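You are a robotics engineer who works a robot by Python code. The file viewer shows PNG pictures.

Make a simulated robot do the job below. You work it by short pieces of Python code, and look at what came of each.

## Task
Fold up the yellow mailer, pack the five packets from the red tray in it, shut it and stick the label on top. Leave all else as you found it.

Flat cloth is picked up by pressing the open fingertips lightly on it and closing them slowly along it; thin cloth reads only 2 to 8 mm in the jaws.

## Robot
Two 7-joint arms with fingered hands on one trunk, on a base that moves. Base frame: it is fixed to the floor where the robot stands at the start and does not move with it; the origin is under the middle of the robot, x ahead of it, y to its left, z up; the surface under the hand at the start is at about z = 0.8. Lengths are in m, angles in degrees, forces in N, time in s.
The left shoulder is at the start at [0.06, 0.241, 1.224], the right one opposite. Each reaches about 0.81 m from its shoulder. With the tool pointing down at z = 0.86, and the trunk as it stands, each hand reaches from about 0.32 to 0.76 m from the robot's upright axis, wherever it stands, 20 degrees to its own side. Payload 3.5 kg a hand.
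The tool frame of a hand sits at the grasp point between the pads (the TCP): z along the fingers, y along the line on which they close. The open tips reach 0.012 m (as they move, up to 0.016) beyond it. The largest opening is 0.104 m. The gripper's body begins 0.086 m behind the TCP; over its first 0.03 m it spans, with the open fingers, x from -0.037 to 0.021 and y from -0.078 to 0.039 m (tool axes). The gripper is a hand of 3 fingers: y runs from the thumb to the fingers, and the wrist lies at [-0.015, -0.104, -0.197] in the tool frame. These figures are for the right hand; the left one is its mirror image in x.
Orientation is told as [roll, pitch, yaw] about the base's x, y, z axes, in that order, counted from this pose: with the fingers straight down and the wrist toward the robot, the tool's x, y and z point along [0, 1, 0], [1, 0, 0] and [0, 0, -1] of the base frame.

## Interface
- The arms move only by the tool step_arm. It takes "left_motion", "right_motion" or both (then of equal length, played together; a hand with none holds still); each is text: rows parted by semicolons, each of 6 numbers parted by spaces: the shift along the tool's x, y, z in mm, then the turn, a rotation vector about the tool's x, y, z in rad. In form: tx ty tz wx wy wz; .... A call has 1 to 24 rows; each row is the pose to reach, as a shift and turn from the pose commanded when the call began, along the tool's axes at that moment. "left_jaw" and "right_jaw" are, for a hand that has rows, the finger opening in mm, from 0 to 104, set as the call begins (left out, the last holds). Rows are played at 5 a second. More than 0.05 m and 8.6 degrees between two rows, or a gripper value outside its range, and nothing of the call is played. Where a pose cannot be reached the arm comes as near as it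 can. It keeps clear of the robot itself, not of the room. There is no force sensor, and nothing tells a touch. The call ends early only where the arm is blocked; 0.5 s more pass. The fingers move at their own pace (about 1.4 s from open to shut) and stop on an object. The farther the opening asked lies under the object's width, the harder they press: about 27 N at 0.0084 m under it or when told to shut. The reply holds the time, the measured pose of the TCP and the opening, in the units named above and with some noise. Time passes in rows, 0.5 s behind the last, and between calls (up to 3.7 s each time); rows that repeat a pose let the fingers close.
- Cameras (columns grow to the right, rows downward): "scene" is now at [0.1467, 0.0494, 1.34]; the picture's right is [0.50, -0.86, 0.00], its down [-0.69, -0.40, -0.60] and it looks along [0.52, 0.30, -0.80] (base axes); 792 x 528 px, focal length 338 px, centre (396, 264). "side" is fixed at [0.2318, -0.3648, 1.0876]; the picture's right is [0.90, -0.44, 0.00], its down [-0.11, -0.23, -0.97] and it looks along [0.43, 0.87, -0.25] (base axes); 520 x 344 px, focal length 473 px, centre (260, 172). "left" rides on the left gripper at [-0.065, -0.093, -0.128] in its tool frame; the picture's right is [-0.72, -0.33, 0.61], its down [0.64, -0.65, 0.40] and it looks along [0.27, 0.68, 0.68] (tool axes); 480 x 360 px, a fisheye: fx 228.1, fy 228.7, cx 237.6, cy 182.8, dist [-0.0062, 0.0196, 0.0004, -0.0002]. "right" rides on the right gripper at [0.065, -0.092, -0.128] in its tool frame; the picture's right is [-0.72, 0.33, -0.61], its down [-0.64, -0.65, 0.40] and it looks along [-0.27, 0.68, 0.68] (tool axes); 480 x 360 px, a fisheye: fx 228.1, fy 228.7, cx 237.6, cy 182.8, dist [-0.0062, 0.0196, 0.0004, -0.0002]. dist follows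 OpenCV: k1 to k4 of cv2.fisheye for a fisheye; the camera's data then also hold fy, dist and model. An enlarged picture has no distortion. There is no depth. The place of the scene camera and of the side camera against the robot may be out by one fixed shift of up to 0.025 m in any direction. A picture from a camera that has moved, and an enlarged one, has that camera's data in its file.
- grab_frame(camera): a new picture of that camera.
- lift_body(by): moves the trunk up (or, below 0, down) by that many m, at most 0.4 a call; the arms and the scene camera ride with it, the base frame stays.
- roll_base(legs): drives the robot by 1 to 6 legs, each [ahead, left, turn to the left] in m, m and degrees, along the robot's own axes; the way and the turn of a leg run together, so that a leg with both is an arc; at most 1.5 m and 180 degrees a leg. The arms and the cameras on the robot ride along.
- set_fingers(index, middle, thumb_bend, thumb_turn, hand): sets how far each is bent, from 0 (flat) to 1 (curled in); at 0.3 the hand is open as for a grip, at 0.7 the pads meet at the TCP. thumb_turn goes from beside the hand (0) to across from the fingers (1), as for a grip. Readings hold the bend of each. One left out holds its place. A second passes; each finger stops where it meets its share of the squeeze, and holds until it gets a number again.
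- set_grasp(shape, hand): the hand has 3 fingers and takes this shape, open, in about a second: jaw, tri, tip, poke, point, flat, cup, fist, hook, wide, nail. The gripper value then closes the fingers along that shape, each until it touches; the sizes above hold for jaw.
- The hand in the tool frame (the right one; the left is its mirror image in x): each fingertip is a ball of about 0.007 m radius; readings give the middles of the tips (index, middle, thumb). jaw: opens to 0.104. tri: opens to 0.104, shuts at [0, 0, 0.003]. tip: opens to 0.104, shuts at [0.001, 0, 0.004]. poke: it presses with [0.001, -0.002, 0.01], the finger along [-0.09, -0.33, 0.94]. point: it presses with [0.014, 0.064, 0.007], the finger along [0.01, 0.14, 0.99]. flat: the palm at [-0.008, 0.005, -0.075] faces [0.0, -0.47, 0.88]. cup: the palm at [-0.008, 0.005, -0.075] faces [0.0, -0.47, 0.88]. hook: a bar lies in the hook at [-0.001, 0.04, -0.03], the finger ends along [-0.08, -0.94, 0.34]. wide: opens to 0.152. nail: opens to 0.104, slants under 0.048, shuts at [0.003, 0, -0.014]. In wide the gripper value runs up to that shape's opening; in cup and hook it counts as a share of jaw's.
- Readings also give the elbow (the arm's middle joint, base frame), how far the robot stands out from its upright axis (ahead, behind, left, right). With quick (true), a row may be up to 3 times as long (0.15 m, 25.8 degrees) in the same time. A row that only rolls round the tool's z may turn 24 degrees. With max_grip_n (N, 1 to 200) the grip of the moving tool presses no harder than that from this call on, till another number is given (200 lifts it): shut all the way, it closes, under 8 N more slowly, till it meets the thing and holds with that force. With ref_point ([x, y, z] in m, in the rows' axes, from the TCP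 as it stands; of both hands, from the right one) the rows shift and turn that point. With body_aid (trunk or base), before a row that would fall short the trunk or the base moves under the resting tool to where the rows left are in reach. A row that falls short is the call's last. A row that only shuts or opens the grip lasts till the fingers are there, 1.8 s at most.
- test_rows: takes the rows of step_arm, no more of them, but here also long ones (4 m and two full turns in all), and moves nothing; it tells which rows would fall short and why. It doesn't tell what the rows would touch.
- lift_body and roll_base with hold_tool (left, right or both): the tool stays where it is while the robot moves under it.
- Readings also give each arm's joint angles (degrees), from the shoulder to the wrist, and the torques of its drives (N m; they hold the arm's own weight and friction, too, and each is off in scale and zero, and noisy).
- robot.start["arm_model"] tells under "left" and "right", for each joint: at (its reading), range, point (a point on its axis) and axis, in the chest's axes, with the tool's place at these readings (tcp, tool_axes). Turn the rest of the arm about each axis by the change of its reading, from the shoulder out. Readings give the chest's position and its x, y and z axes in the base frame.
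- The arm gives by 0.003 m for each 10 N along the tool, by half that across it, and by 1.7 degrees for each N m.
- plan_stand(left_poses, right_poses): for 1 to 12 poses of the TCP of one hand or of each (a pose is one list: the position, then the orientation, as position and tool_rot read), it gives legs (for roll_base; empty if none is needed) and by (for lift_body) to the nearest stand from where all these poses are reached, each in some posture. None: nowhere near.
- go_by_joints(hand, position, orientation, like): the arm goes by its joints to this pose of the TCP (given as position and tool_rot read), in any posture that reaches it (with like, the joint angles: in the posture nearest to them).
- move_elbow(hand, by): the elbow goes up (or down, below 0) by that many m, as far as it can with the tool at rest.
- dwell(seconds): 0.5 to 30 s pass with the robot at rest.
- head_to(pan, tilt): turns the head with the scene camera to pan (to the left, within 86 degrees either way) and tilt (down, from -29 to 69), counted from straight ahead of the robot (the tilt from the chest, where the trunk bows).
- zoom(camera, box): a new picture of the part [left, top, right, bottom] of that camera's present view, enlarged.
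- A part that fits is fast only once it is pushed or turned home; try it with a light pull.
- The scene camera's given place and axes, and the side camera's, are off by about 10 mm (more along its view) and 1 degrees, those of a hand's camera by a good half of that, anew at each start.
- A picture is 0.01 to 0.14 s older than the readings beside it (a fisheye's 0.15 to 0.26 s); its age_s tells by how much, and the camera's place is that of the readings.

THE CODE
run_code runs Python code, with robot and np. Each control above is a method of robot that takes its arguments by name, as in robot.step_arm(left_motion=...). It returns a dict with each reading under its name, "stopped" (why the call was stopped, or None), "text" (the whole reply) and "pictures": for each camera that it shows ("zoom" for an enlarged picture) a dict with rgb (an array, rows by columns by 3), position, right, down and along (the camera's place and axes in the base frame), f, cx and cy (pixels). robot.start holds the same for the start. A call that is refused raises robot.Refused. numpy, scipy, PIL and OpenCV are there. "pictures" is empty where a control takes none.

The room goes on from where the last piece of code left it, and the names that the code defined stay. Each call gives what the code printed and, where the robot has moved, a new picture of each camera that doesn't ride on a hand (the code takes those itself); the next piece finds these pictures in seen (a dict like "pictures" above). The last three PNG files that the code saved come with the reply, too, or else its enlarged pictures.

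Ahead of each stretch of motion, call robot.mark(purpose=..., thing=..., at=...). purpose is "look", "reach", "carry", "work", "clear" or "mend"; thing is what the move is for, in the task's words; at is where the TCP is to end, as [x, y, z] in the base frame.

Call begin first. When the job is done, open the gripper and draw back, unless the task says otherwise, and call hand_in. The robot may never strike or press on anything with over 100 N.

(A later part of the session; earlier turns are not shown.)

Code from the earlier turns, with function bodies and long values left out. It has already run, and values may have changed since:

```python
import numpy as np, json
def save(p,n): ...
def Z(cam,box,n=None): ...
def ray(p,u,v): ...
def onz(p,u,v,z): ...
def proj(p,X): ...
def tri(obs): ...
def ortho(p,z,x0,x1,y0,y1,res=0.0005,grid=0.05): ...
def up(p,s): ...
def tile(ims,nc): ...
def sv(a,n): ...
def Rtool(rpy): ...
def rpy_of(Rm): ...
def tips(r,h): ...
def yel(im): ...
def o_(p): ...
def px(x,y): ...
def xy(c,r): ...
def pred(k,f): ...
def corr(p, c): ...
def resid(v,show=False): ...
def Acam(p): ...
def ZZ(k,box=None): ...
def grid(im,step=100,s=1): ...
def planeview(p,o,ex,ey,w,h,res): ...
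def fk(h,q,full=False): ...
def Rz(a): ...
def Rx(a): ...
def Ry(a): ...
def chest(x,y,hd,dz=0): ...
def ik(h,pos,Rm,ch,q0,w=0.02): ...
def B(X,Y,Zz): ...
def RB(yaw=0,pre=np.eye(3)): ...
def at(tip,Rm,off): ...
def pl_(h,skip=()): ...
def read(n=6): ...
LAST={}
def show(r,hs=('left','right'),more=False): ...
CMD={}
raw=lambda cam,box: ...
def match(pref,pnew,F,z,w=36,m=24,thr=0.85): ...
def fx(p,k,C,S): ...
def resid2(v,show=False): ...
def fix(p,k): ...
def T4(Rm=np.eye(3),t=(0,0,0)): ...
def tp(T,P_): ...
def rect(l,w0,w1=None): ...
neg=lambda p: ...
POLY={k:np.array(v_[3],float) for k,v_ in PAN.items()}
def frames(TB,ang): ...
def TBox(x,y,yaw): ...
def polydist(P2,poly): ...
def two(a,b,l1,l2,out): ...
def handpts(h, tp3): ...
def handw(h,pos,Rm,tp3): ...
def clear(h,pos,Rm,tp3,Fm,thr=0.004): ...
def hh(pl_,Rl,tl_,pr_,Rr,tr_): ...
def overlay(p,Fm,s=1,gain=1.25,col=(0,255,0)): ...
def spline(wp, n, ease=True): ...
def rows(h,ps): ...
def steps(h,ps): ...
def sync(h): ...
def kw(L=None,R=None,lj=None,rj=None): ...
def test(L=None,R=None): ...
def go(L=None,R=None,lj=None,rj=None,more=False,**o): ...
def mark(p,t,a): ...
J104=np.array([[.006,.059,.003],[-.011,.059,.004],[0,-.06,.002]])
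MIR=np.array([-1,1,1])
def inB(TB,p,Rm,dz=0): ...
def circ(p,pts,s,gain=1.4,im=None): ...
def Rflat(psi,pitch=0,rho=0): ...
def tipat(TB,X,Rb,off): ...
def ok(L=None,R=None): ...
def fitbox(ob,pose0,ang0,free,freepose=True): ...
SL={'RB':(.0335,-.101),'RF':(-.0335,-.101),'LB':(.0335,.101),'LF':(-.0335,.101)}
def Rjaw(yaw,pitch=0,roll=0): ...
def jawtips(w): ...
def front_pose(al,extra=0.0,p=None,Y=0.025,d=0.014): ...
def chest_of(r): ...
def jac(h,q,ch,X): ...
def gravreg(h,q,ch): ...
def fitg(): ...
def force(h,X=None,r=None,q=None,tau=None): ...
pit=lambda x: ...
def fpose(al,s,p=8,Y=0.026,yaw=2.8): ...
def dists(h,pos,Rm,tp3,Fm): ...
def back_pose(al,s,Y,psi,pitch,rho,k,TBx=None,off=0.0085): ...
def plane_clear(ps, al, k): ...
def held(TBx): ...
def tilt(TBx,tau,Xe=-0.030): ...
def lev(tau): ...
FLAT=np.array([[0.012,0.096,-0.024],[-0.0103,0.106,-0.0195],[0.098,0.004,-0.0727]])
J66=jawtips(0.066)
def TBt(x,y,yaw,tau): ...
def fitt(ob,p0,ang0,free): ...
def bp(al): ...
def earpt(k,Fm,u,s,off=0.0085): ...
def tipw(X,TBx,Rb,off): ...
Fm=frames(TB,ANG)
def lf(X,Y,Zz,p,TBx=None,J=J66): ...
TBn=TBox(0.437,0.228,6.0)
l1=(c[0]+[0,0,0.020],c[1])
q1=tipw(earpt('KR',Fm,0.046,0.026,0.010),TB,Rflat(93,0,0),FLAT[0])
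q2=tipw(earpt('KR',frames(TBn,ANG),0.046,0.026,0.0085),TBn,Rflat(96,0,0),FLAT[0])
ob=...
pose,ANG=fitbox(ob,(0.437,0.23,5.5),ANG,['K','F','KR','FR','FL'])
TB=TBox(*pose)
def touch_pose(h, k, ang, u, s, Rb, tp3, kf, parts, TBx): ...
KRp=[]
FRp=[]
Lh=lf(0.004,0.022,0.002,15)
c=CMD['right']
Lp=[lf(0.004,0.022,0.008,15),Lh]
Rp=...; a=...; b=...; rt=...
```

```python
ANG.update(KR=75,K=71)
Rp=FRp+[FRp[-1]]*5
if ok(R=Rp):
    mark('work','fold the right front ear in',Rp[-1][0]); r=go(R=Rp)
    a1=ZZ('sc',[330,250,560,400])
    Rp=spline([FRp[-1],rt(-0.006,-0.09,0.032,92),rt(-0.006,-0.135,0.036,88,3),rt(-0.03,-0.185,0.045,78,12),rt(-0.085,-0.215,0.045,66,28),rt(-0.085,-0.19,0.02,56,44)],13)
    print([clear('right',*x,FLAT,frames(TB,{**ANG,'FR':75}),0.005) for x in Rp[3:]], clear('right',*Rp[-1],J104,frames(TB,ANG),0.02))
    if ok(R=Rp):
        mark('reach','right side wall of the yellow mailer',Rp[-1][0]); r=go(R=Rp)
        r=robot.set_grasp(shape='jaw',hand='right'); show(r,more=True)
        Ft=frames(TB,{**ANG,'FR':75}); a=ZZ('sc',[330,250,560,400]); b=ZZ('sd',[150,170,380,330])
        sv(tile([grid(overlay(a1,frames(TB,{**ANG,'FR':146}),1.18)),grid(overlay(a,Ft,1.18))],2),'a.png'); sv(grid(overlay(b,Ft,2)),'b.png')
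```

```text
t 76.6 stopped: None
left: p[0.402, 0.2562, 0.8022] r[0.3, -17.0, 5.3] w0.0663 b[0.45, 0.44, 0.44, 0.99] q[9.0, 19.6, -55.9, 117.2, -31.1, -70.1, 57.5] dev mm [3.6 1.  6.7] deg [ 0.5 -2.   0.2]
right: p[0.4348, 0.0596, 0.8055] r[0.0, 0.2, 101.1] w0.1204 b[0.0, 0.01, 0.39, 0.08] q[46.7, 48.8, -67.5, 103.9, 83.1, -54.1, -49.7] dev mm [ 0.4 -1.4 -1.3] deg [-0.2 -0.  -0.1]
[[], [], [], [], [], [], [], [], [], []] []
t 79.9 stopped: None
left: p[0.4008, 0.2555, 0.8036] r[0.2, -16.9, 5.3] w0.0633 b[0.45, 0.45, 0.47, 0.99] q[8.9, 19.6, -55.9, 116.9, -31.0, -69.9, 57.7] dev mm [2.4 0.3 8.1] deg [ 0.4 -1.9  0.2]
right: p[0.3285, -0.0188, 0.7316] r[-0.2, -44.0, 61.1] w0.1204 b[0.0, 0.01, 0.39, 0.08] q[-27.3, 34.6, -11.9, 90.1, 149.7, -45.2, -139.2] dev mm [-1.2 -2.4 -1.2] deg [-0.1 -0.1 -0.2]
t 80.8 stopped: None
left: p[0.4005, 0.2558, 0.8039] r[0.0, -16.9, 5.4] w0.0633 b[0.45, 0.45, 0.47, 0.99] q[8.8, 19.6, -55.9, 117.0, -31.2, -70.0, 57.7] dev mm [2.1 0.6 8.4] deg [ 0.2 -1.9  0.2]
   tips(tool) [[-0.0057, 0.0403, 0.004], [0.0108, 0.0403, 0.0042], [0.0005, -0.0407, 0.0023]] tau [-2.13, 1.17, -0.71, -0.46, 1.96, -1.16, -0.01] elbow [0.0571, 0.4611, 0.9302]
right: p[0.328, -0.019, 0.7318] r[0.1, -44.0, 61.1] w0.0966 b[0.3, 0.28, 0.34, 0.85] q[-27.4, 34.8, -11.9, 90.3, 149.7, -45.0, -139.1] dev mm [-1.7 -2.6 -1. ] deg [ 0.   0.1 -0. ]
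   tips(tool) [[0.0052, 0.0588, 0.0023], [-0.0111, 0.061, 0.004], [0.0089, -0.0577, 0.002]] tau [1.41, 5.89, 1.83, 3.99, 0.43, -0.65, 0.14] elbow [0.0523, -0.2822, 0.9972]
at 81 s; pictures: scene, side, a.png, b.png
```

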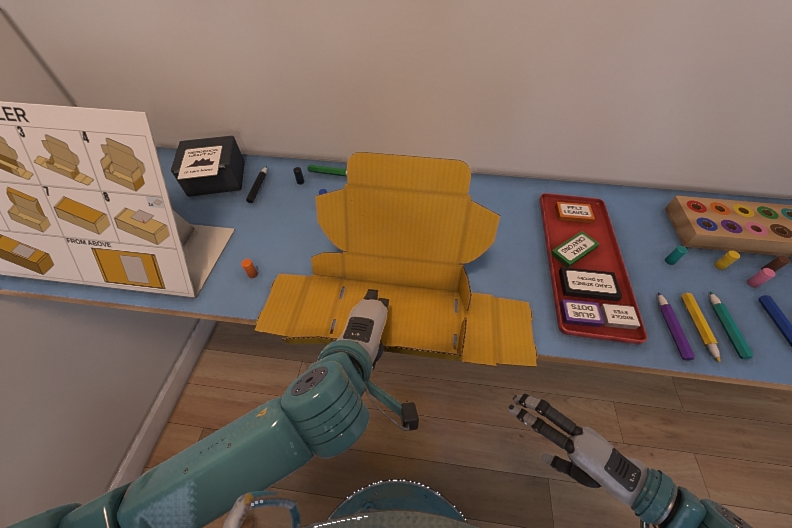

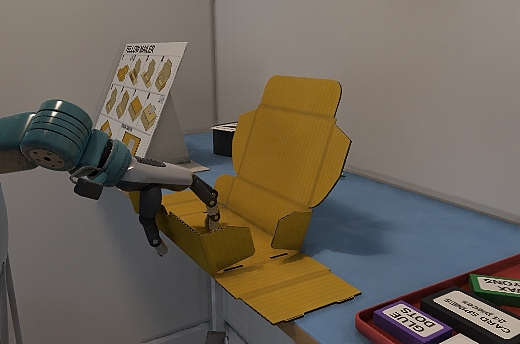

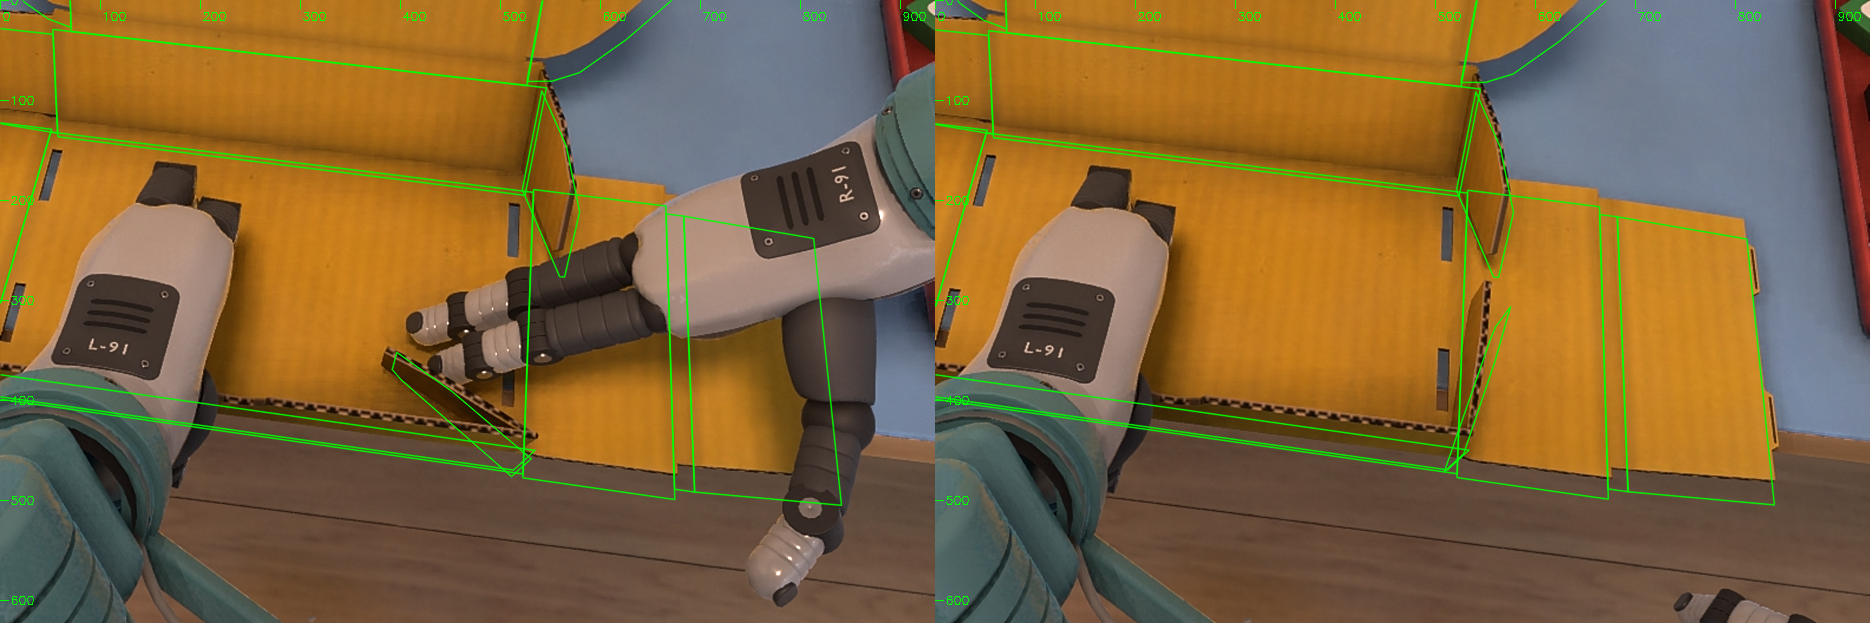

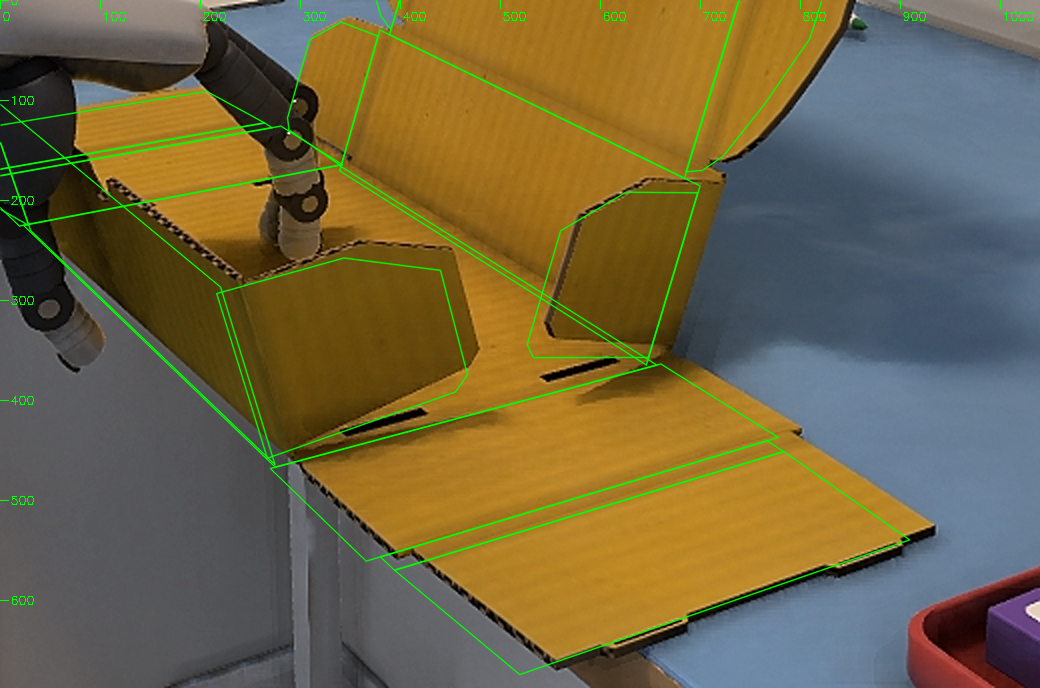

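```python
a2=ZZ('sc',[240,190,600,400]); 
ob=[(a,1.18,1447-935,234,'base',SL['RB']),(a,1.18,1442-935,379,'base',SL['RF']),(a,1.18,986-935,180,'base',SL['LB']),(a,1.18,1774-935,479,'RI',(.0545,-.058)),(a,1.18,1744-935,219,'RI',(.0545,.058)),(b,2,580,369,'base',SL['RB']),(b,2,935,526,'RI',(.0545,.058)),(b,2,556,663,'RI',(.0545,-.058)),
(b,2,243,280,'F',(.057,.1045,0)),(a,1.18,1469-935,431,'F',(.057,.1045,0)),(b,2,451,248,'FR',(.0595,-.04,0)),(a,1.18,1487-935,283,'FR',(.0595,-.04,0)),(b,2,479,349,'FR',(.0595,-.006,0)),(b,2,578,215,'KR',(.0595,.04,0)),(b,2,547,321,'KR',(.0595,.006,0)),(a,1.18,1505-935,193,'KR',(.0595,.04,0)),(b,2,724,174,'K',(.0575,-.1045,0))]
pose,ANG=fitbox(ob,pose,{**ANG,'FR':82},['K','F','KR','FR']); TB=TBox(*pose)
def edgeX(TBx,Y):
    E=tp(np.linalg.inv(TBx),[B(-.03,-.3,0),B(-.03,.3,0)]); return float(np.interp(Y,E[:,1],E[:,0]))
print('edge',edgeX(TB,-0.2),edgeX(TB,0),np.round(tp(np.linalg.inv(TB),np.r_[tips(LAST,'left'),tips(LAST,'right')])*1000))
def side_pose(h,th,b1,b2,X,u,psi,pitch,J,TBx,k='I',kf=1,maxoff=0.05):
    S='R' if h=='right' else 'L'; sg=1 if h=='right' else -1
    ang={**ANG,S+'O':th,S+'S':b1,S+'I':b2}; Fm=frames(TBx,ang); T=Fm[S+k]; Rb=Rjaw(sg*psi,pitch); mir=MIR if h=='left' else 1
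    for off in np.arange(0.008,maxoff,0.0005):
        ps=tipw(tp(T,[u,sg*X,-off]),TBx,Rb,J[kf]*mir); Pw,rad,nm=handw(h,*ps,J); l=(Pw-T[:3,3])@T[:3,:3]; pd=polydist(l[:,:2],POLY[S+k])
        d=np.where(pd>0,np.hypot(pd,l[:,2]),-l[:,2])-0.0015-rad; d[np.char.startswith(nm,'thumb')|(nm=='palm')|(nm=='wrist')|(nm=='cam')]=1
        if d.min()>-0.0003: break
    i=d.argmin(); return ps,ang,(str(nm[i]),np.round(l[i,:2]*1000),round(off*1000))
xe=edgeX(TB,-0.19)-0.0105
tab=[(0,xe,.022,46,47),(6,xe,.023,47,46),(13,xe+.001,.025,50,43),(21,xe+.006,.028,55,39),(30,-.033,.032,61,34),(39,-.026,.036,68,29),(48,-.018,.039,75,25)]
RW=[]
for th,X,u_,psi,pi_ in tab:
    ps,ang,inf=side_pose('right',th,0,0,X,u_,psi,pi_,J104,TB); RW.append(ps); print(th,inf,np.round(tp(np.linalg.inv(TB),ps[0]+ps[1]@J104[1])*1000),clear('right',*ps,J104,frames(TB,ang),0.005))
sv(overlay(a2,frames(TB,ANG),1.5),'a.png')
```

```text
pose [0.443  0.2316 5.9476] {'F': 75.3, 'FR': 85.2, 'FL': -7.4, 'K': 69.6, 'lid': -0.6, 'DR': 12.7, 'KR': 79.6, 'KL': -3.7} res [0.2 0.2 0.1 0.9 1.2 0.8 0.4 0.2 1.2 1.1 0.6 1.  0.9 0.5 2.3 1.5 2.1]
edge -0.036438253475577886 -0.03766855048833184 [[  -0.   22.   11.]
 [   0.   39.   11.]
 [ -78.   29.  -11.]
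 [-120. -198.  -30.]
 [-105. -205.  -29.]
 [-171. -265. -110.]]
0 ('middle1', array([ 46., -67.]), 40) [ -47. -194.  -38.] ['RI/middle1:-0', 'RI/middle:-0', 'table/middle:4']
6 ('middle1', array([ 51., -66.]), 38) [ -47. -199.  -27.] ['RI/middle1:-0', 'RI/middle:-0', 'table/middle:4']
13 ('middle1', array([ 56., -63.]), 39) [ -46. -204.  -16.] ['RI/middle1:-0', 'RI/middle:-0', 'table/middle:3']
21 ('middle1', array([ 63., -54.]), 33) [ -41. -206.    4.] ['RI/middle1:-0', 'RI/middle:-0', 'table/middle:-1']
30 ('middle', array([ 59., -39.]), 26) [ -33. -204.   28.] ['RI/middle:-0']
39 ('middle', array([ 59., -29.]), 20) [ -26. -199.   49.] ['RI/index:3', 'RI/middle:-0']
48 ('middle', array([ 57., -19.]), 16) [ -18. -189.   68.] ['RI/index:3', 'RI/middle:0']
at 83 s; pictures: a.png
```

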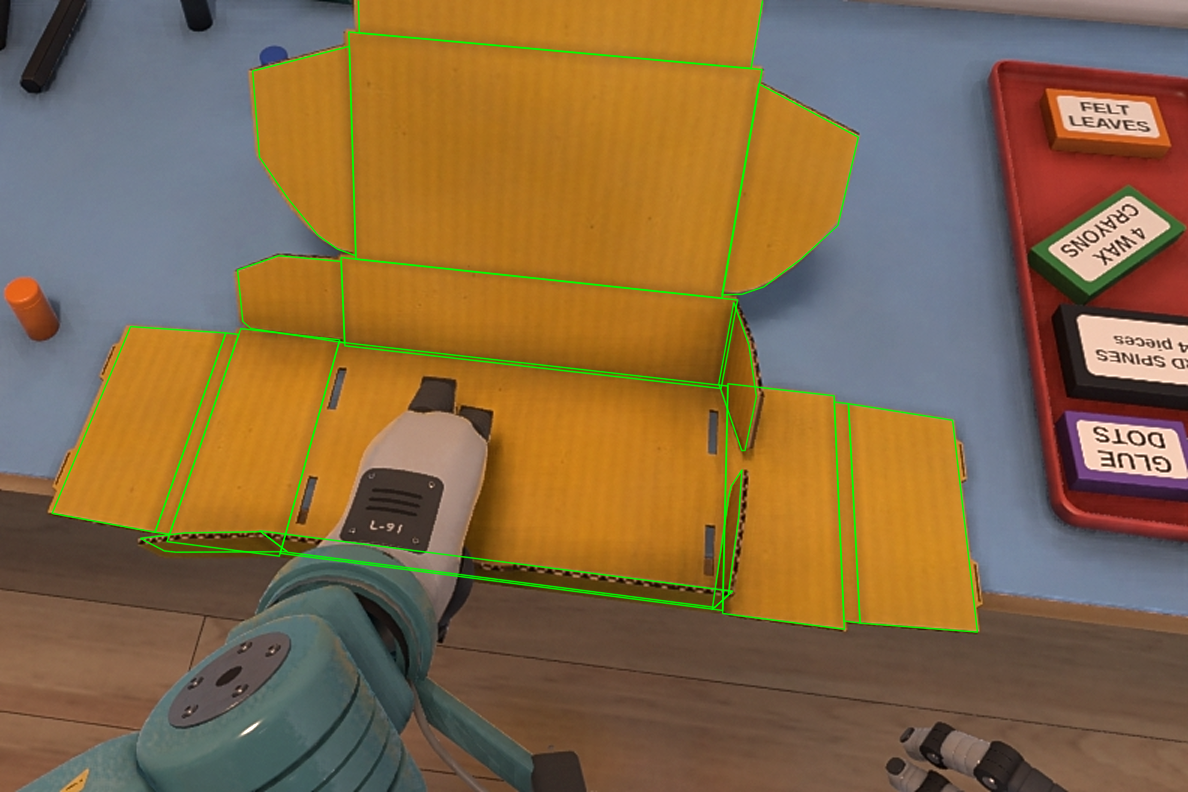

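```python
J40=jawtips(0.04)
xe=edgeX(TB,-0.19)-0.0095
tab=[(0,xe,.026,60,58),(6,xe,.027,60,56),(13,xe+.001,.029,61,52),(21,xe+.004,.032,63,47),(30,-.036,.036,66,40),(39,-.029,.039,71,33),(48,-.021,.042,76,28),(57,-.012,.044,81,26),(66,-.004,.045,85,26),(76,.002,.046,88,27),(86,.006,.046,90,28)]
RW=[]
for th,X,u_,psi,pi_ in tab:
    ps,ang,inf=side_pose('right',th,0,0,X,u_,psi,pi_,J104,TB); RW.append(ps); print(th,inf,np.round(tp(np.linalg.inv(TB),ps[0]+ps[1]@J104[1])*1000),clear('right',*ps,J104,frames(TB,ang),0.005))
pre=(RW[0][0]+TB[:3,:3]@[-0.012,-0.008,-0.007],RW[0][1])
Rp=spline([CMD['right'],pre,(RW[0][0]+[0,0,-0.003],RW[0][1])],4,False)+RW[1:]
print([clear('right',*x,J104,frames(TB,ANG),0.005) for x in Rp[:4]])
test(R=Rp)
```

```text
0 ('middle1', array([ 59., -62.]), 35) [ -46. -198.  -34.] ['RI/middle1:-0', 'RI/middle:-0', 'table/middle:3']
6 ('middle', array([ 57., -60.]), 31) [ -46. -202.  -20.] ['RI/middle1:0', 'RI/middle:0', 'table/middle:3']
13 ('middle', array([ 61., -57.]), 28) [ -45. -205.   -4.] ['RI/middle1:2', 'RI/middle:-0', 'table/middle:2']
21 ('middle', array([ 60., -51.]), 23) [ -42. -206.   15.] ['RI/middle:-0']
30 ('middle', array([ 59., -41.]), 20) [ -36. -205.   35.] ['RI/index:5', 'RI/middle:0']
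39 ('middle', array([ 57., -31.]), 17) [ -29. -199.   54.] ['RI/index:3', 'RI/middle:-0']
48 ('middle', array([ 54., -22.]), 13) [ -21. -189.   72.] ['RI/index:1', 'RI/middle:-0']
57 ('middle', array([ 57., -12.]), 11) [ -12. -176.   87.] ['RI/index:0', 'RI/middle:-0']
66 ('index', array([ 45., -21.]), 10) [  -4. -162.   97.] ['RI/index:0', 'RI/middle:1']
76 ('index', array([ 47., -15.]), 9) [   2. -143.  107.] ['RI/index:0', 'RI/middle:1']
86 ('middle', array([46.,  6.]), 8) [   6. -124.  111.] ['RI/index:0', 'RI/middle:-0']
[[], [], [], ['RI/middle1:2', 'RI/middle:2', 'table/middle:3']]
steps  (27, np.float64(8.6)) every row is in reach
right fingertips at the last pose, as now bent (base frame): [[0.445, 0.104, 0.911], [0.462, 0.107, 0.911], [0.461, 0.0, 0.857]]
at 85 s; pictures: scene, side
```

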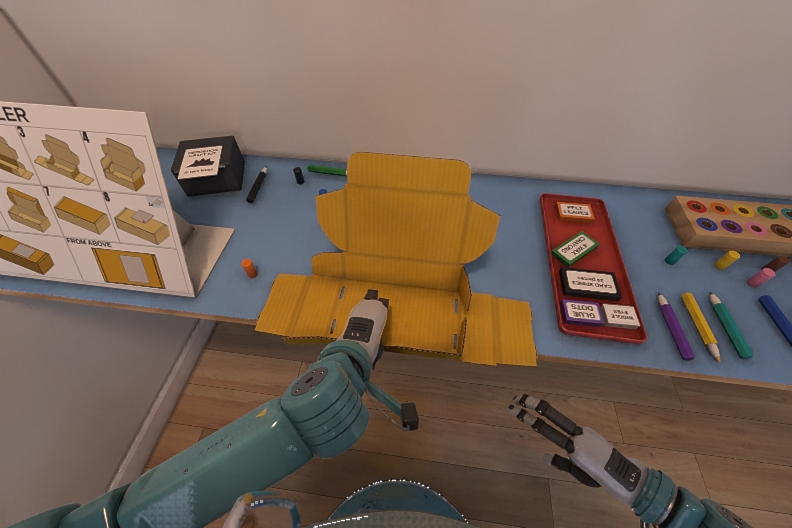

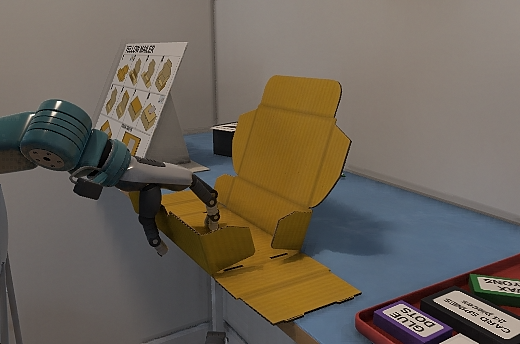

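```python
tab=[(0,xe,.030,40,56),(5,xe,.031,41,55),(11,xe+.001,.032,44,52),(17,xe+.003,.033,49,48),(23,-.039,.035,54,44),(30,-.034,.037,59,39),(37,-.029,.039,65,34),(44,-.024,.041,71,30),(52,-.017,.043,77,27),(60,-.009,.044,82,26),(69,-.002,.045,86,26),(78,.004,.046,89,27),(87,.007,.046,90,28)]
RW=[]
for th,X,u_,psi,pi_ in tab:
    ps,ang,inf=side_pose('right',th,0,0,X,u_,psi,pi_,J104,TB); RW.append(ps); print(th,inf,np.round(tp(np.linalg.inv(TB),ps[0]+ps[1]@J104[1])*1000),clear('right',*ps,J104,frames(TB,ang),0.005))
pre=(RW[0][0]+TB[:3,:3]@[-0.016,-0.006,-0.006],RW[0][1])
Rp=spline([CMD['right'],pre,(RW[0][0]+[0,0,-0.003],RW[0][1])],5,False)+RW[1:]
print([clear('right',*x,J104,frames(TB,ANG),0.005) for x in Rp[:5]])
if ok(R=Rp):
    mark('work','fold the right side wall up',Rp[-1][0]); r=go(R=Rp,more=True)
    print('L',force('left',tips(LAST,'left')[0]),'R',force('right',tips(LAST,'right')[1]))
    Ft=frames(TB,{**ANG,'RO':87,'FR':90,'KR':90}); a=ZZ('sc',[330,240,560,390]); b=ZZ('sd',[130,130,380,310]); l=ZZ('L')
    sv(tile([grid(overlay(a,Ft,1.18)),grid(overlay(l,Ft,1.8))],2),'a.png'); sv(grid(overlay(b,Ft,2)),'b.png')
```

```text
0 ('middle', array([ 48., -65.]), 28) [ -46. -202.  -27.] ['RI/middle1:4', 'RI/middle:0', 'table/middle:3']
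5 ('middle', array([ 51., -64.]), 27) [ -46. -205.  -17.] ['RI/middle1:3', 'RI/middle:-0', 'table/middle:3']
11 ('middle', array([ 58., -65.]), 29) [ -45. -208.   -8.] ['RI/middle1:3', 'RI/middle:-0', 'table/middle:2']
17 ('middle', array([ 62., -59.]), 27) [ -43. -209.    4.] ['RI/middle1:3', 'RI/middle:-0', 'table/middle:1']
23 ('middle', array([ 61., -50.]), 23) [ -39. -209.   19.] ['RI/middle:-0']
30 ('middle', array([ 60., -41.]), 20) [ -34. -206.   35.] ['RI/index:3', 'RI/middle:-0']
37 ('middle', array([ 57., -32.]), 17) [ -29. -201.   50.] ['RI/index:1', 'RI/middle:-0']
44 ('middle', array([ 59., -26.]), 15) [ -24. -194.   64.] ['RI/index:1', 'RI/middle:-0']
52 ('middle', array([ 56., -17.]), 13) [ -17. -184.   79.] ['RI/index:1', 'RI/middle:0']
60 ('index', array([ 44., -26.]), 11) [  -9. -171.   90.] ['RI/index:-0', 'RI/middle:-0']
69 ('index', array([ 46., -19.]), 10) [  -2. -156.  100.] ['RI/index:-0', 'RI/middle:1']
78 ('index', array([ 47., -13.]), 8) [   4. -139.  108.] ['RI/index:-0', 'RI/middle:-0']
87 ('middle', array([46.,  7.]), 8) [   7. -122.  111.] ['RI/index:0', 'RI/middle:0']
[[], [], [], [], ['RI/middle1:4', 'RI/middle:2', 'table/middle:3']]
t 90.9 stopped: None
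left: p[0.3999, 0.2556, 0.8033] r[0.1, -16.8, 5.4] w0.0673 b[0.45, 0.45, 0.43, 0.99] q[8.8, 19.5, -56.0, 117.2, -31.2, -70.3, 57.6] dev mm [1.5 0.4 7.8] deg [ 0.3 -1.8  0.2]
   tips(tool) [[-0.0057, 0.0403, 0.004], [0.0108, 0.0403, 0.0042], [0.0003, -0.0409, 0.0031]] tau [-1.95, 1.65, -0.52, 0.11, 1.83, -1.03, -0.04] elbow [0.0536, 0.4598, 0.9305]
right: p[0.4573, 0.0546, 0.8858] r[0.0, -28.1, 96.0] w0.0962 b[0.31, 0.3, 0.34, 0.97] q[24.4, 48.8, -32.1, 100.5, 111.2, -59.6, -74.4] dev mm [ 0.  -1.3 -1.9] deg [0.1 0.  0.1]
   tips(tool) [[0.0065, 0.0585, 0.0032], [-0.0102, 0.0583, 0.0036], [0.0016, -0.0601, 0.0018]] tau [9.65, 5.14, 4.7, 3.53, 0.88, 0.15, 0.16] elbow [0.2602, -0.2877, 1.0279]
L [ 2.3  0.5 12.9] R [-0.2 -3.2  1. ]
at 91 s; pictures: scene, side, a.png, b.png
```

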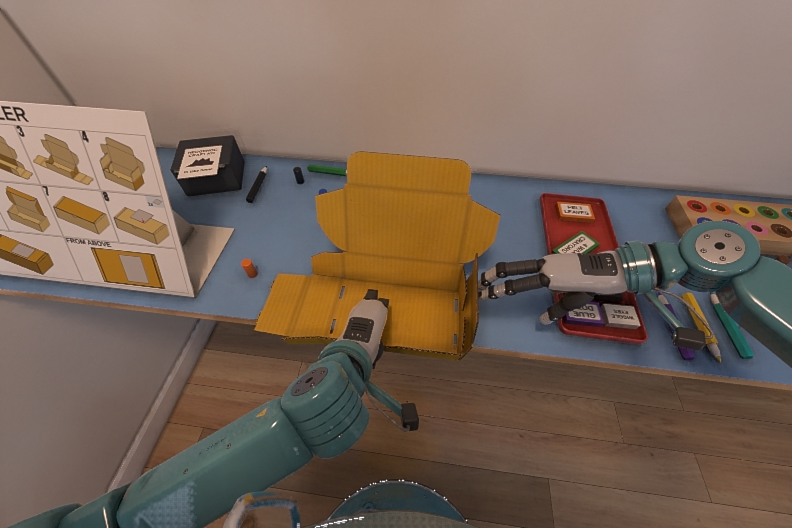

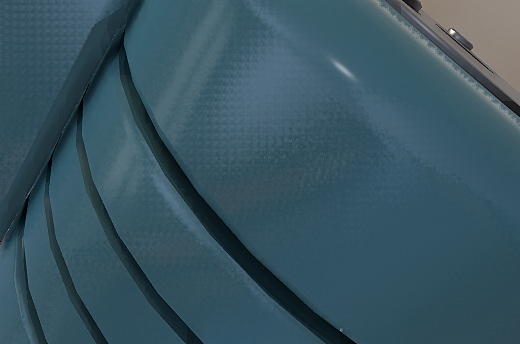

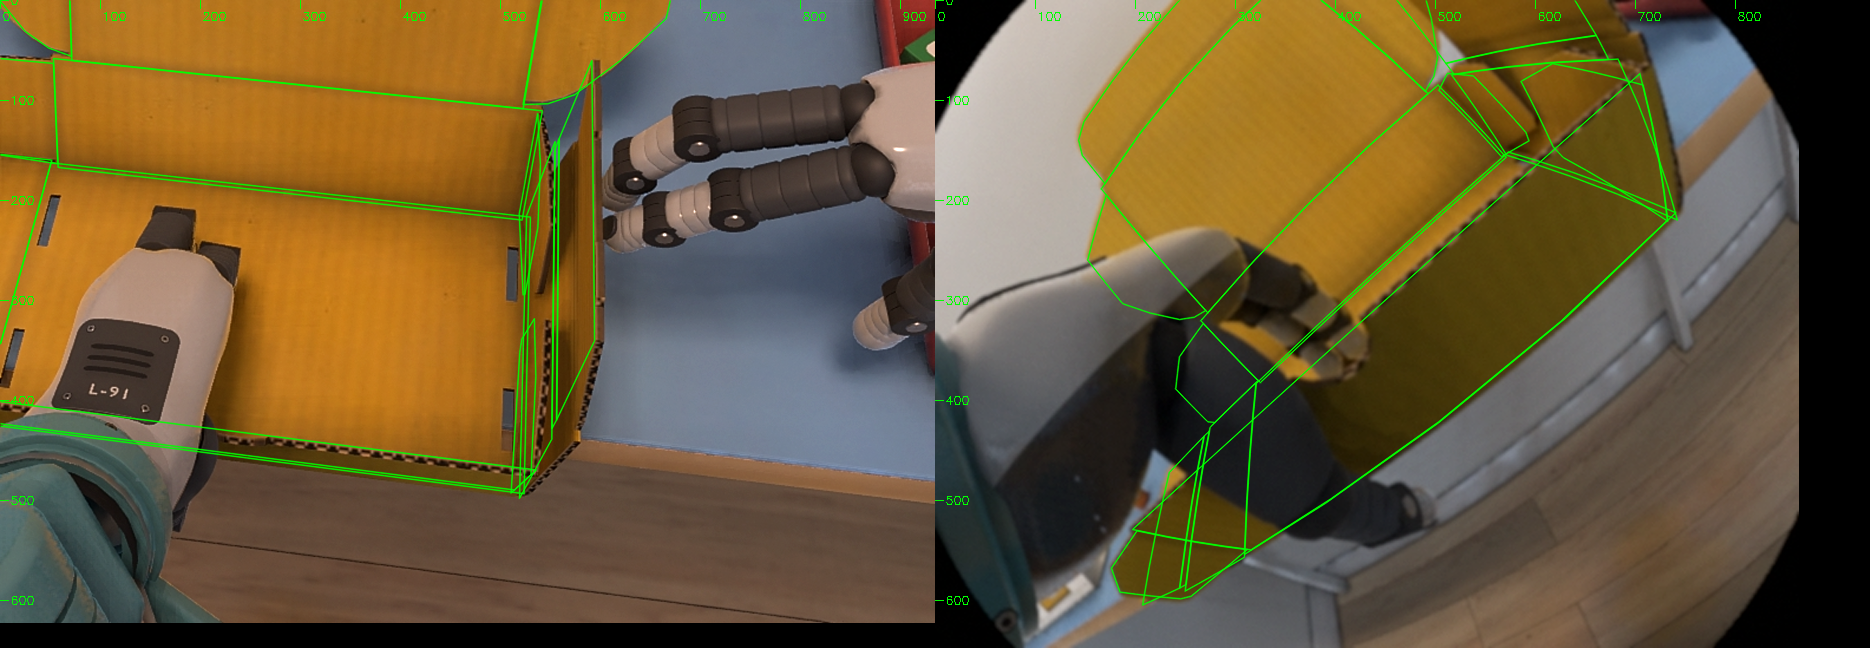

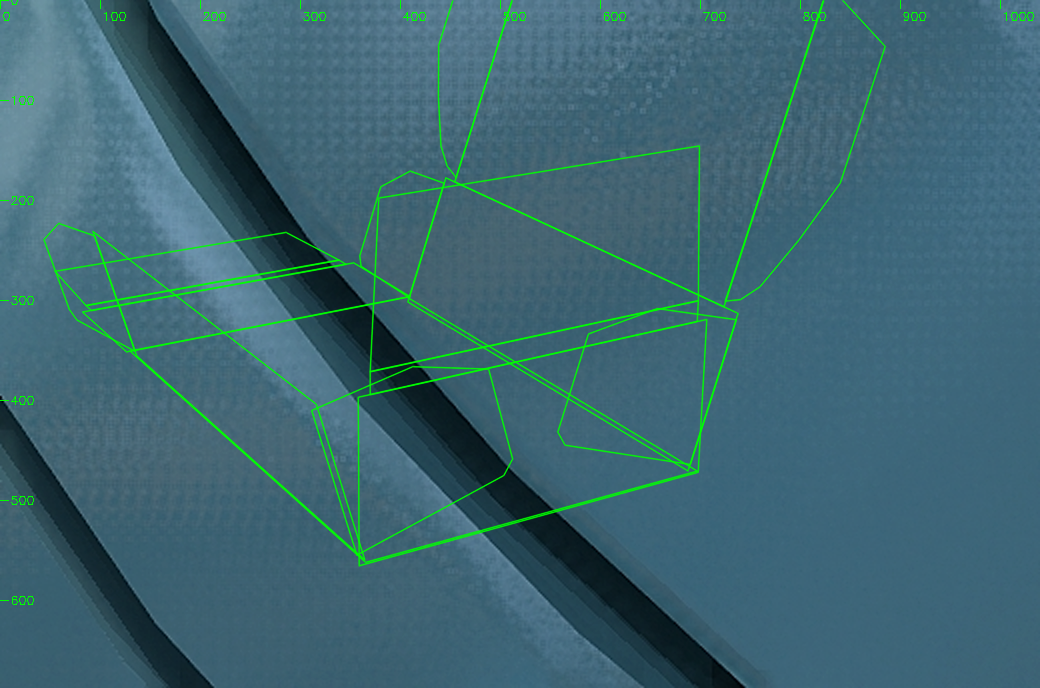

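```python
J46=jawtips(0.046)
def roll_pose(h,th,be,u,pitch,J,TBx,X=0.007,split=0.45,psi=90):
    S='R' if h=='right' else 'L'; sg=1 if h=='right' else -1; mir=MIR if h=='left' else 1
    ang={**ANG,S+'O':th,S+'S':(be-th)*split,S+'I':(be-th)*(1-split)}; T=frames(TBx,ang)[S+'I']
    return tipw(tp(T,[u,sg*X,-0.0085]),TBx,Rjaw(sg*psi,pitch),J[1]*mir),ang
first,_=roll_pose('right',84,104,.046,26,J46,TB)
Rp=spline([CMD['right'],first],6,False)
for th,be,u_,pi_ in[(87,114,.045,23),(89,126,.044,20),(90,138,.043,16),(90,150,.042,12),(90,162,.041,8),(90,173,.040,4),(90,184,.039,0)]:
    ps,ang=roll_pose('right',th,be,u_,pi_,J46,TB); Rp.append(ps)
    print(be,np.round(tp(np.linalg.inv(TB),ps[0]+J46[1:]@ps[1].T)*1000).tolist(),clear('right',*ps,J46,frames(TB,ang),0.008),hh(*CMD['left'],J66,*ps,J46))
if ok(R=Rp):
    mark('work','roll the right inner wall over',Rp[-1][0]); r=go(R=Rp,rj=46,more=True)
    print('L',force('left',tips(LAST,'left')[0]),'R',force('right',tips(LAST,'right')[1]))
    Ft=frames(TB,{**ang,'FR':90,'KR':90}); a=ZZ('sc',[370,255,520,375]); b=ZZ('sd',[130,130,380,310]); rr_=ZZ('R')
    sv(tile([grid(overlay(a,Ft,1.18)),np.clip(up(a,1.18)*1.4,0,255)],2),'a.png'); sv(tile([overlay(b,Ft,1.8),np.clip(up(rr_,1.8)*1.7,0,255)],2),'b.png')
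```

```text
114 [[7.0, -99.0, 110.0], [-4.0, -156.0, 88.0]] ['RI/index:1', 'RI/middle:-0'] (103, np.str_('index1'), np.str_('index'))
126 [[7.0, -88.0, 106.0], [-4.0, -146.0, 87.0]] ['RI/index:1', 'RI/middle:-0'] (91, np.str_('index1'), np.str_('index'))
138 [[7.0, -79.0, 101.0], [-4.0, -138.0, 85.0]] ['RI/index:1', 'RI/middle:0'] (81, np.str_('index1'), np.str_('index'))
150 [[7.0, -72.0, 94.0], [-4.0, -133.0, 82.0]] ['RI/index:1', 'RI/middle:0'] (74, np.str_('index1'), np.str_('index'))
162 [[7.0, -68.0, 86.0], [-4.0, -128.0, 78.0]] ['RI/index:1', 'RI/middle:0'] (67, np.str_('index1'), np.str_('index'))
173 [[7.0, -65.0, 78.0], [-4.0, -126.0, 75.0]] ['RI/index:1', 'RI/middle:0'] (61, np.str_('index1'), np.str_('index'))
184 [[7.0, -63.0, 70.0], [-4.0, -125.0, 71.0]] ['RI/index:1', 'RI/middle:0'] (55, np.str_('index1'), np.str_('index1'))
t 96.2 stopped: None
left: p[0.3999, 0.2556, 0.8034] r[0.1, -16.9, 5.4] w0.0673 b[0.45, 0.45, 0.43, 0.99] q[8.7, 19.5, -56.0, 117.0, -31.3, -70.0, 57.8] dev mm [1.5 0.4 7.9] deg [ 0.3 -1.9  0.2]
   tips(tool) [[-0.0057, 0.0403, 0.004], [0.0108, 0.0403, 0.0042], [0.0003, -0.0409, 0.0031]] tau [-1.25, 1.62, -0.3, -0.13, 2.0, -1.03, -0.07] elbow [0.0545, 0.4611, 0.9335]
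right: p[0.4487, 0.1365, 0.8751] r[0.0, -0.2, 96.1] w0.0465 b[0.52, 0.53, 0.52, 1.0] q[47.2, 35.1, -55.4, 106.2, 72.0, -68.4, -31.7] dev mm [ 0.  -1.7  0.5] deg [0.2 0.  0.2]
   tips(tool) [[0.0061, 0.03, 0.0048], [-0.0105, 0.0299, 0.0022], [0.0003, -0.0311, 0.0024]] tau [10.66, 2.4, 3.24, 1.96, -0.21, 0.13, 0.13] elbow [0.3421, -0.208, 1.0379]
L [ 0.7  0.9 14. ] R [-1.2 -1.7  6.5]
at 96 s; pictures: scene, side, a.png, b.png
```

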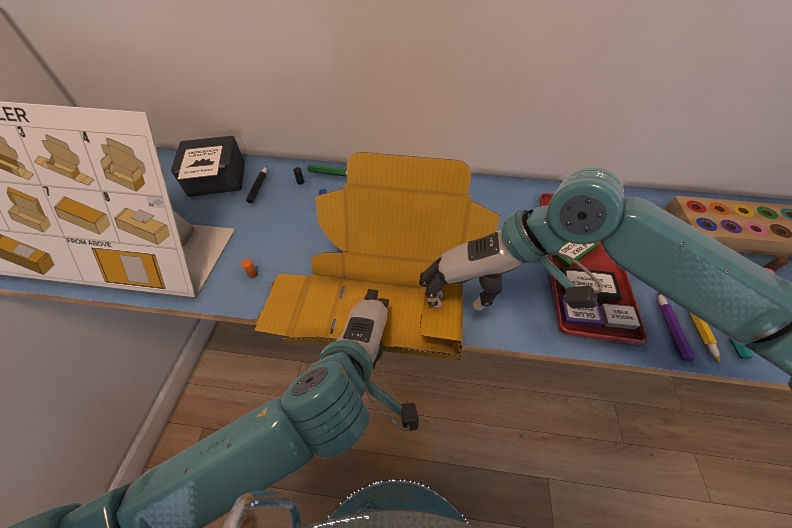

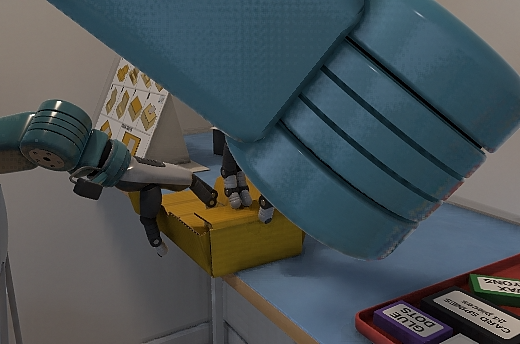

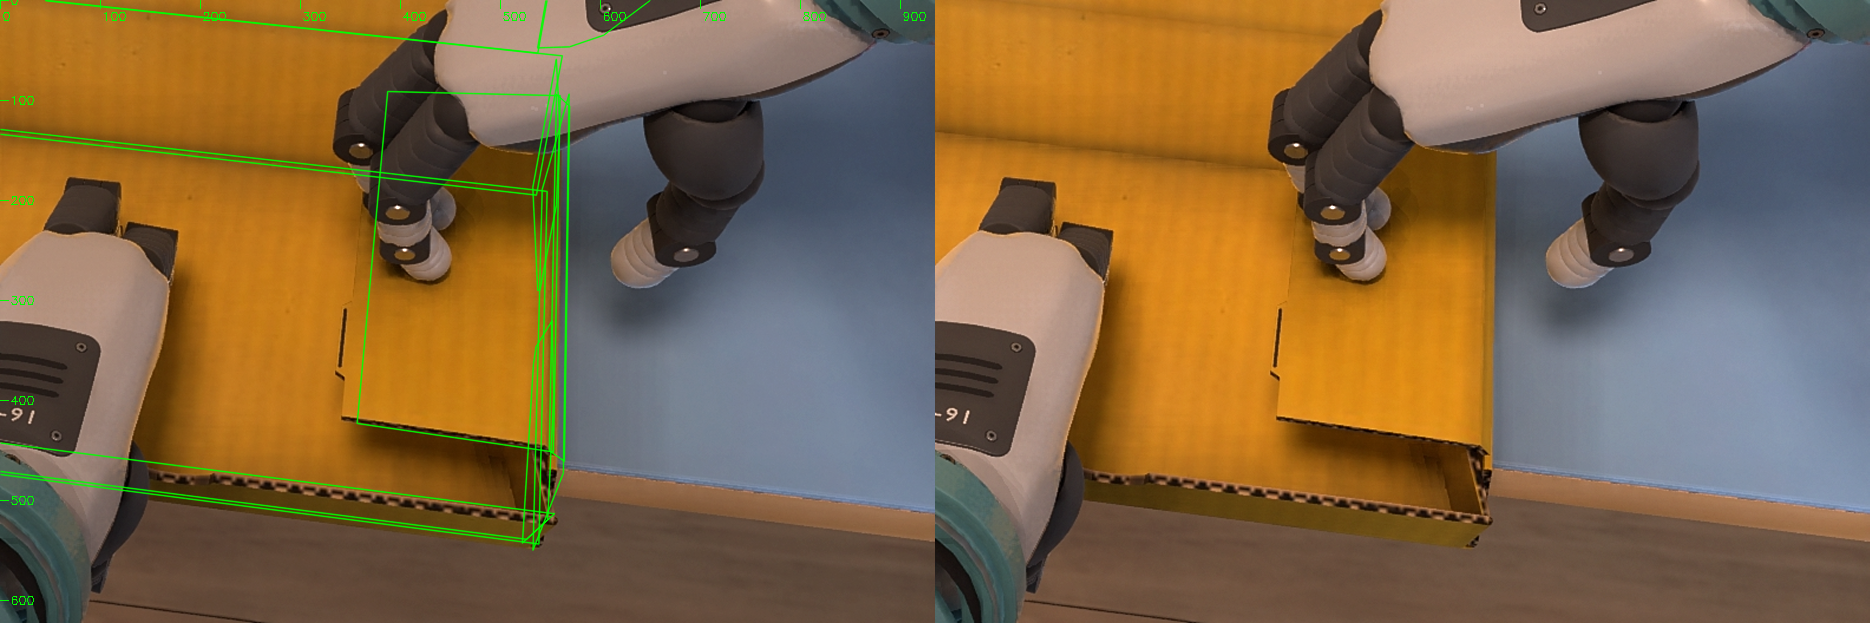

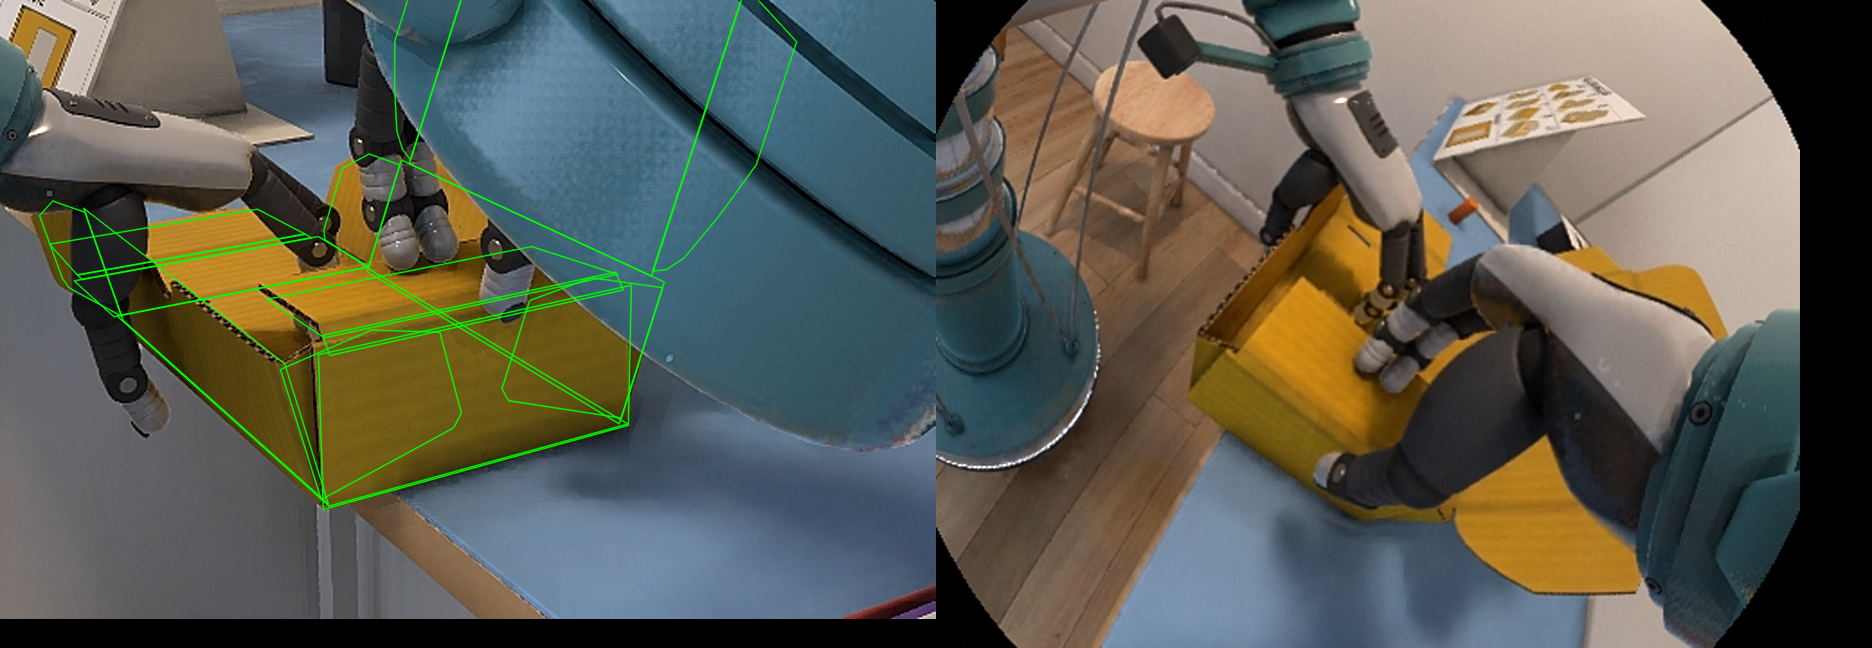

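```python
def rw(Y,Zz,X=-0.004,TBx=None,p=0): return inB(TB if TBx is None else TBx,np.array([X,Y,Zz]),Rjaw(90,p))
print(np.round(tp(np.linalg.inv(TB),CMD['right'][0]),4))
Rp=[rw(-0.094,0.067),rw(-0.0945,0.060),rw(-0.0955,0.054),rw(-0.097,0.049),rw(-0.098,0.045),rw(-0.099,0.042)]
if ok(R=Rp):
    mark('work','roll the right inner wall down',Rp[-1][0]); r=go(R=Rp,rj=28,max_grip_n=14,more=True)
    print('L',force('left',tips(LAST,'left')[0]),'R',force('right',tips(LAST,'right')[1]))
    def look(boxc,boxs,Ft=None,hand='R'):
        a=ZZ('sc',boxc); b=ZZ('sd',boxs); h_=ZZ(hand)
        sv(tile([grid(np.clip(up(a,1.18)*1.4,0,255).astype('uint8')),grid(np.clip(up(b,1.8)*1.7,0,255).astype('uint8'))],2),'a.png')
        return a,b,h_
    a,b,rr_=look([390,260,500,370],[170,180,320,290]); l=ZZ('L'); sv(tile([np.clip(up(l,1.9)*1.3,0,255),np.clip(up(rr_,1.9)*1.7,0,255)],2),'b.png')
```

```text
[-0.004  -0.0935  0.0741]
t 97.9 stopped: None
left: p[0.3988, 0.2549, 0.802] r[0.0, -16.9, 5.3] w0.0677 b[0.45, 0.44, 0.43, 0.99] q[8.8, 19.6, -56.0, 116.8, -31.1, -69.8, 57.8] dev mm [ 0.4 -0.3  6.5] deg [ 0.2 -1.9  0.1]
   tips(tool) [[-0.0057, 0.0403, 0.004], [0.0101, 0.0408, 0.0037], [0.0003, -0.0409, 0.0031]] tau [-1.5, 1.38, -0.51, 0.49, 1.75, -1.29, -0.07] elbow [0.0545, 0.4611, 0.9335]
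right: p[0.4479, 0.1414, 0.8677] r[-0.6, -3.2, 96.0] w0.0341 b[0.6, 0.6, 0.58, 1.0] q[45.1, 35.6, -54.7, 105.0, 73.4, -64.8, -35.3] dev mm [-1.4  8.7 25.2] deg [ 3.2 -0.3  0. ]
   tips(tool) [[0.0064, 0.0219, 0.0018], [-0.0109, 0.0218, 0.0013], [0.0003, -0.0218, 0.0024]] tau [-3.66, 10.62, -8.31, -9.02, -4.39, -4.55, -0.58] elbow [0.3362, -0.2136, 1.0311]
L [ 3.9 -0.2 11.5] R [-5.6  0.8 48.2]
at 98 s; pictures: scene, side, a.png, b.png
```

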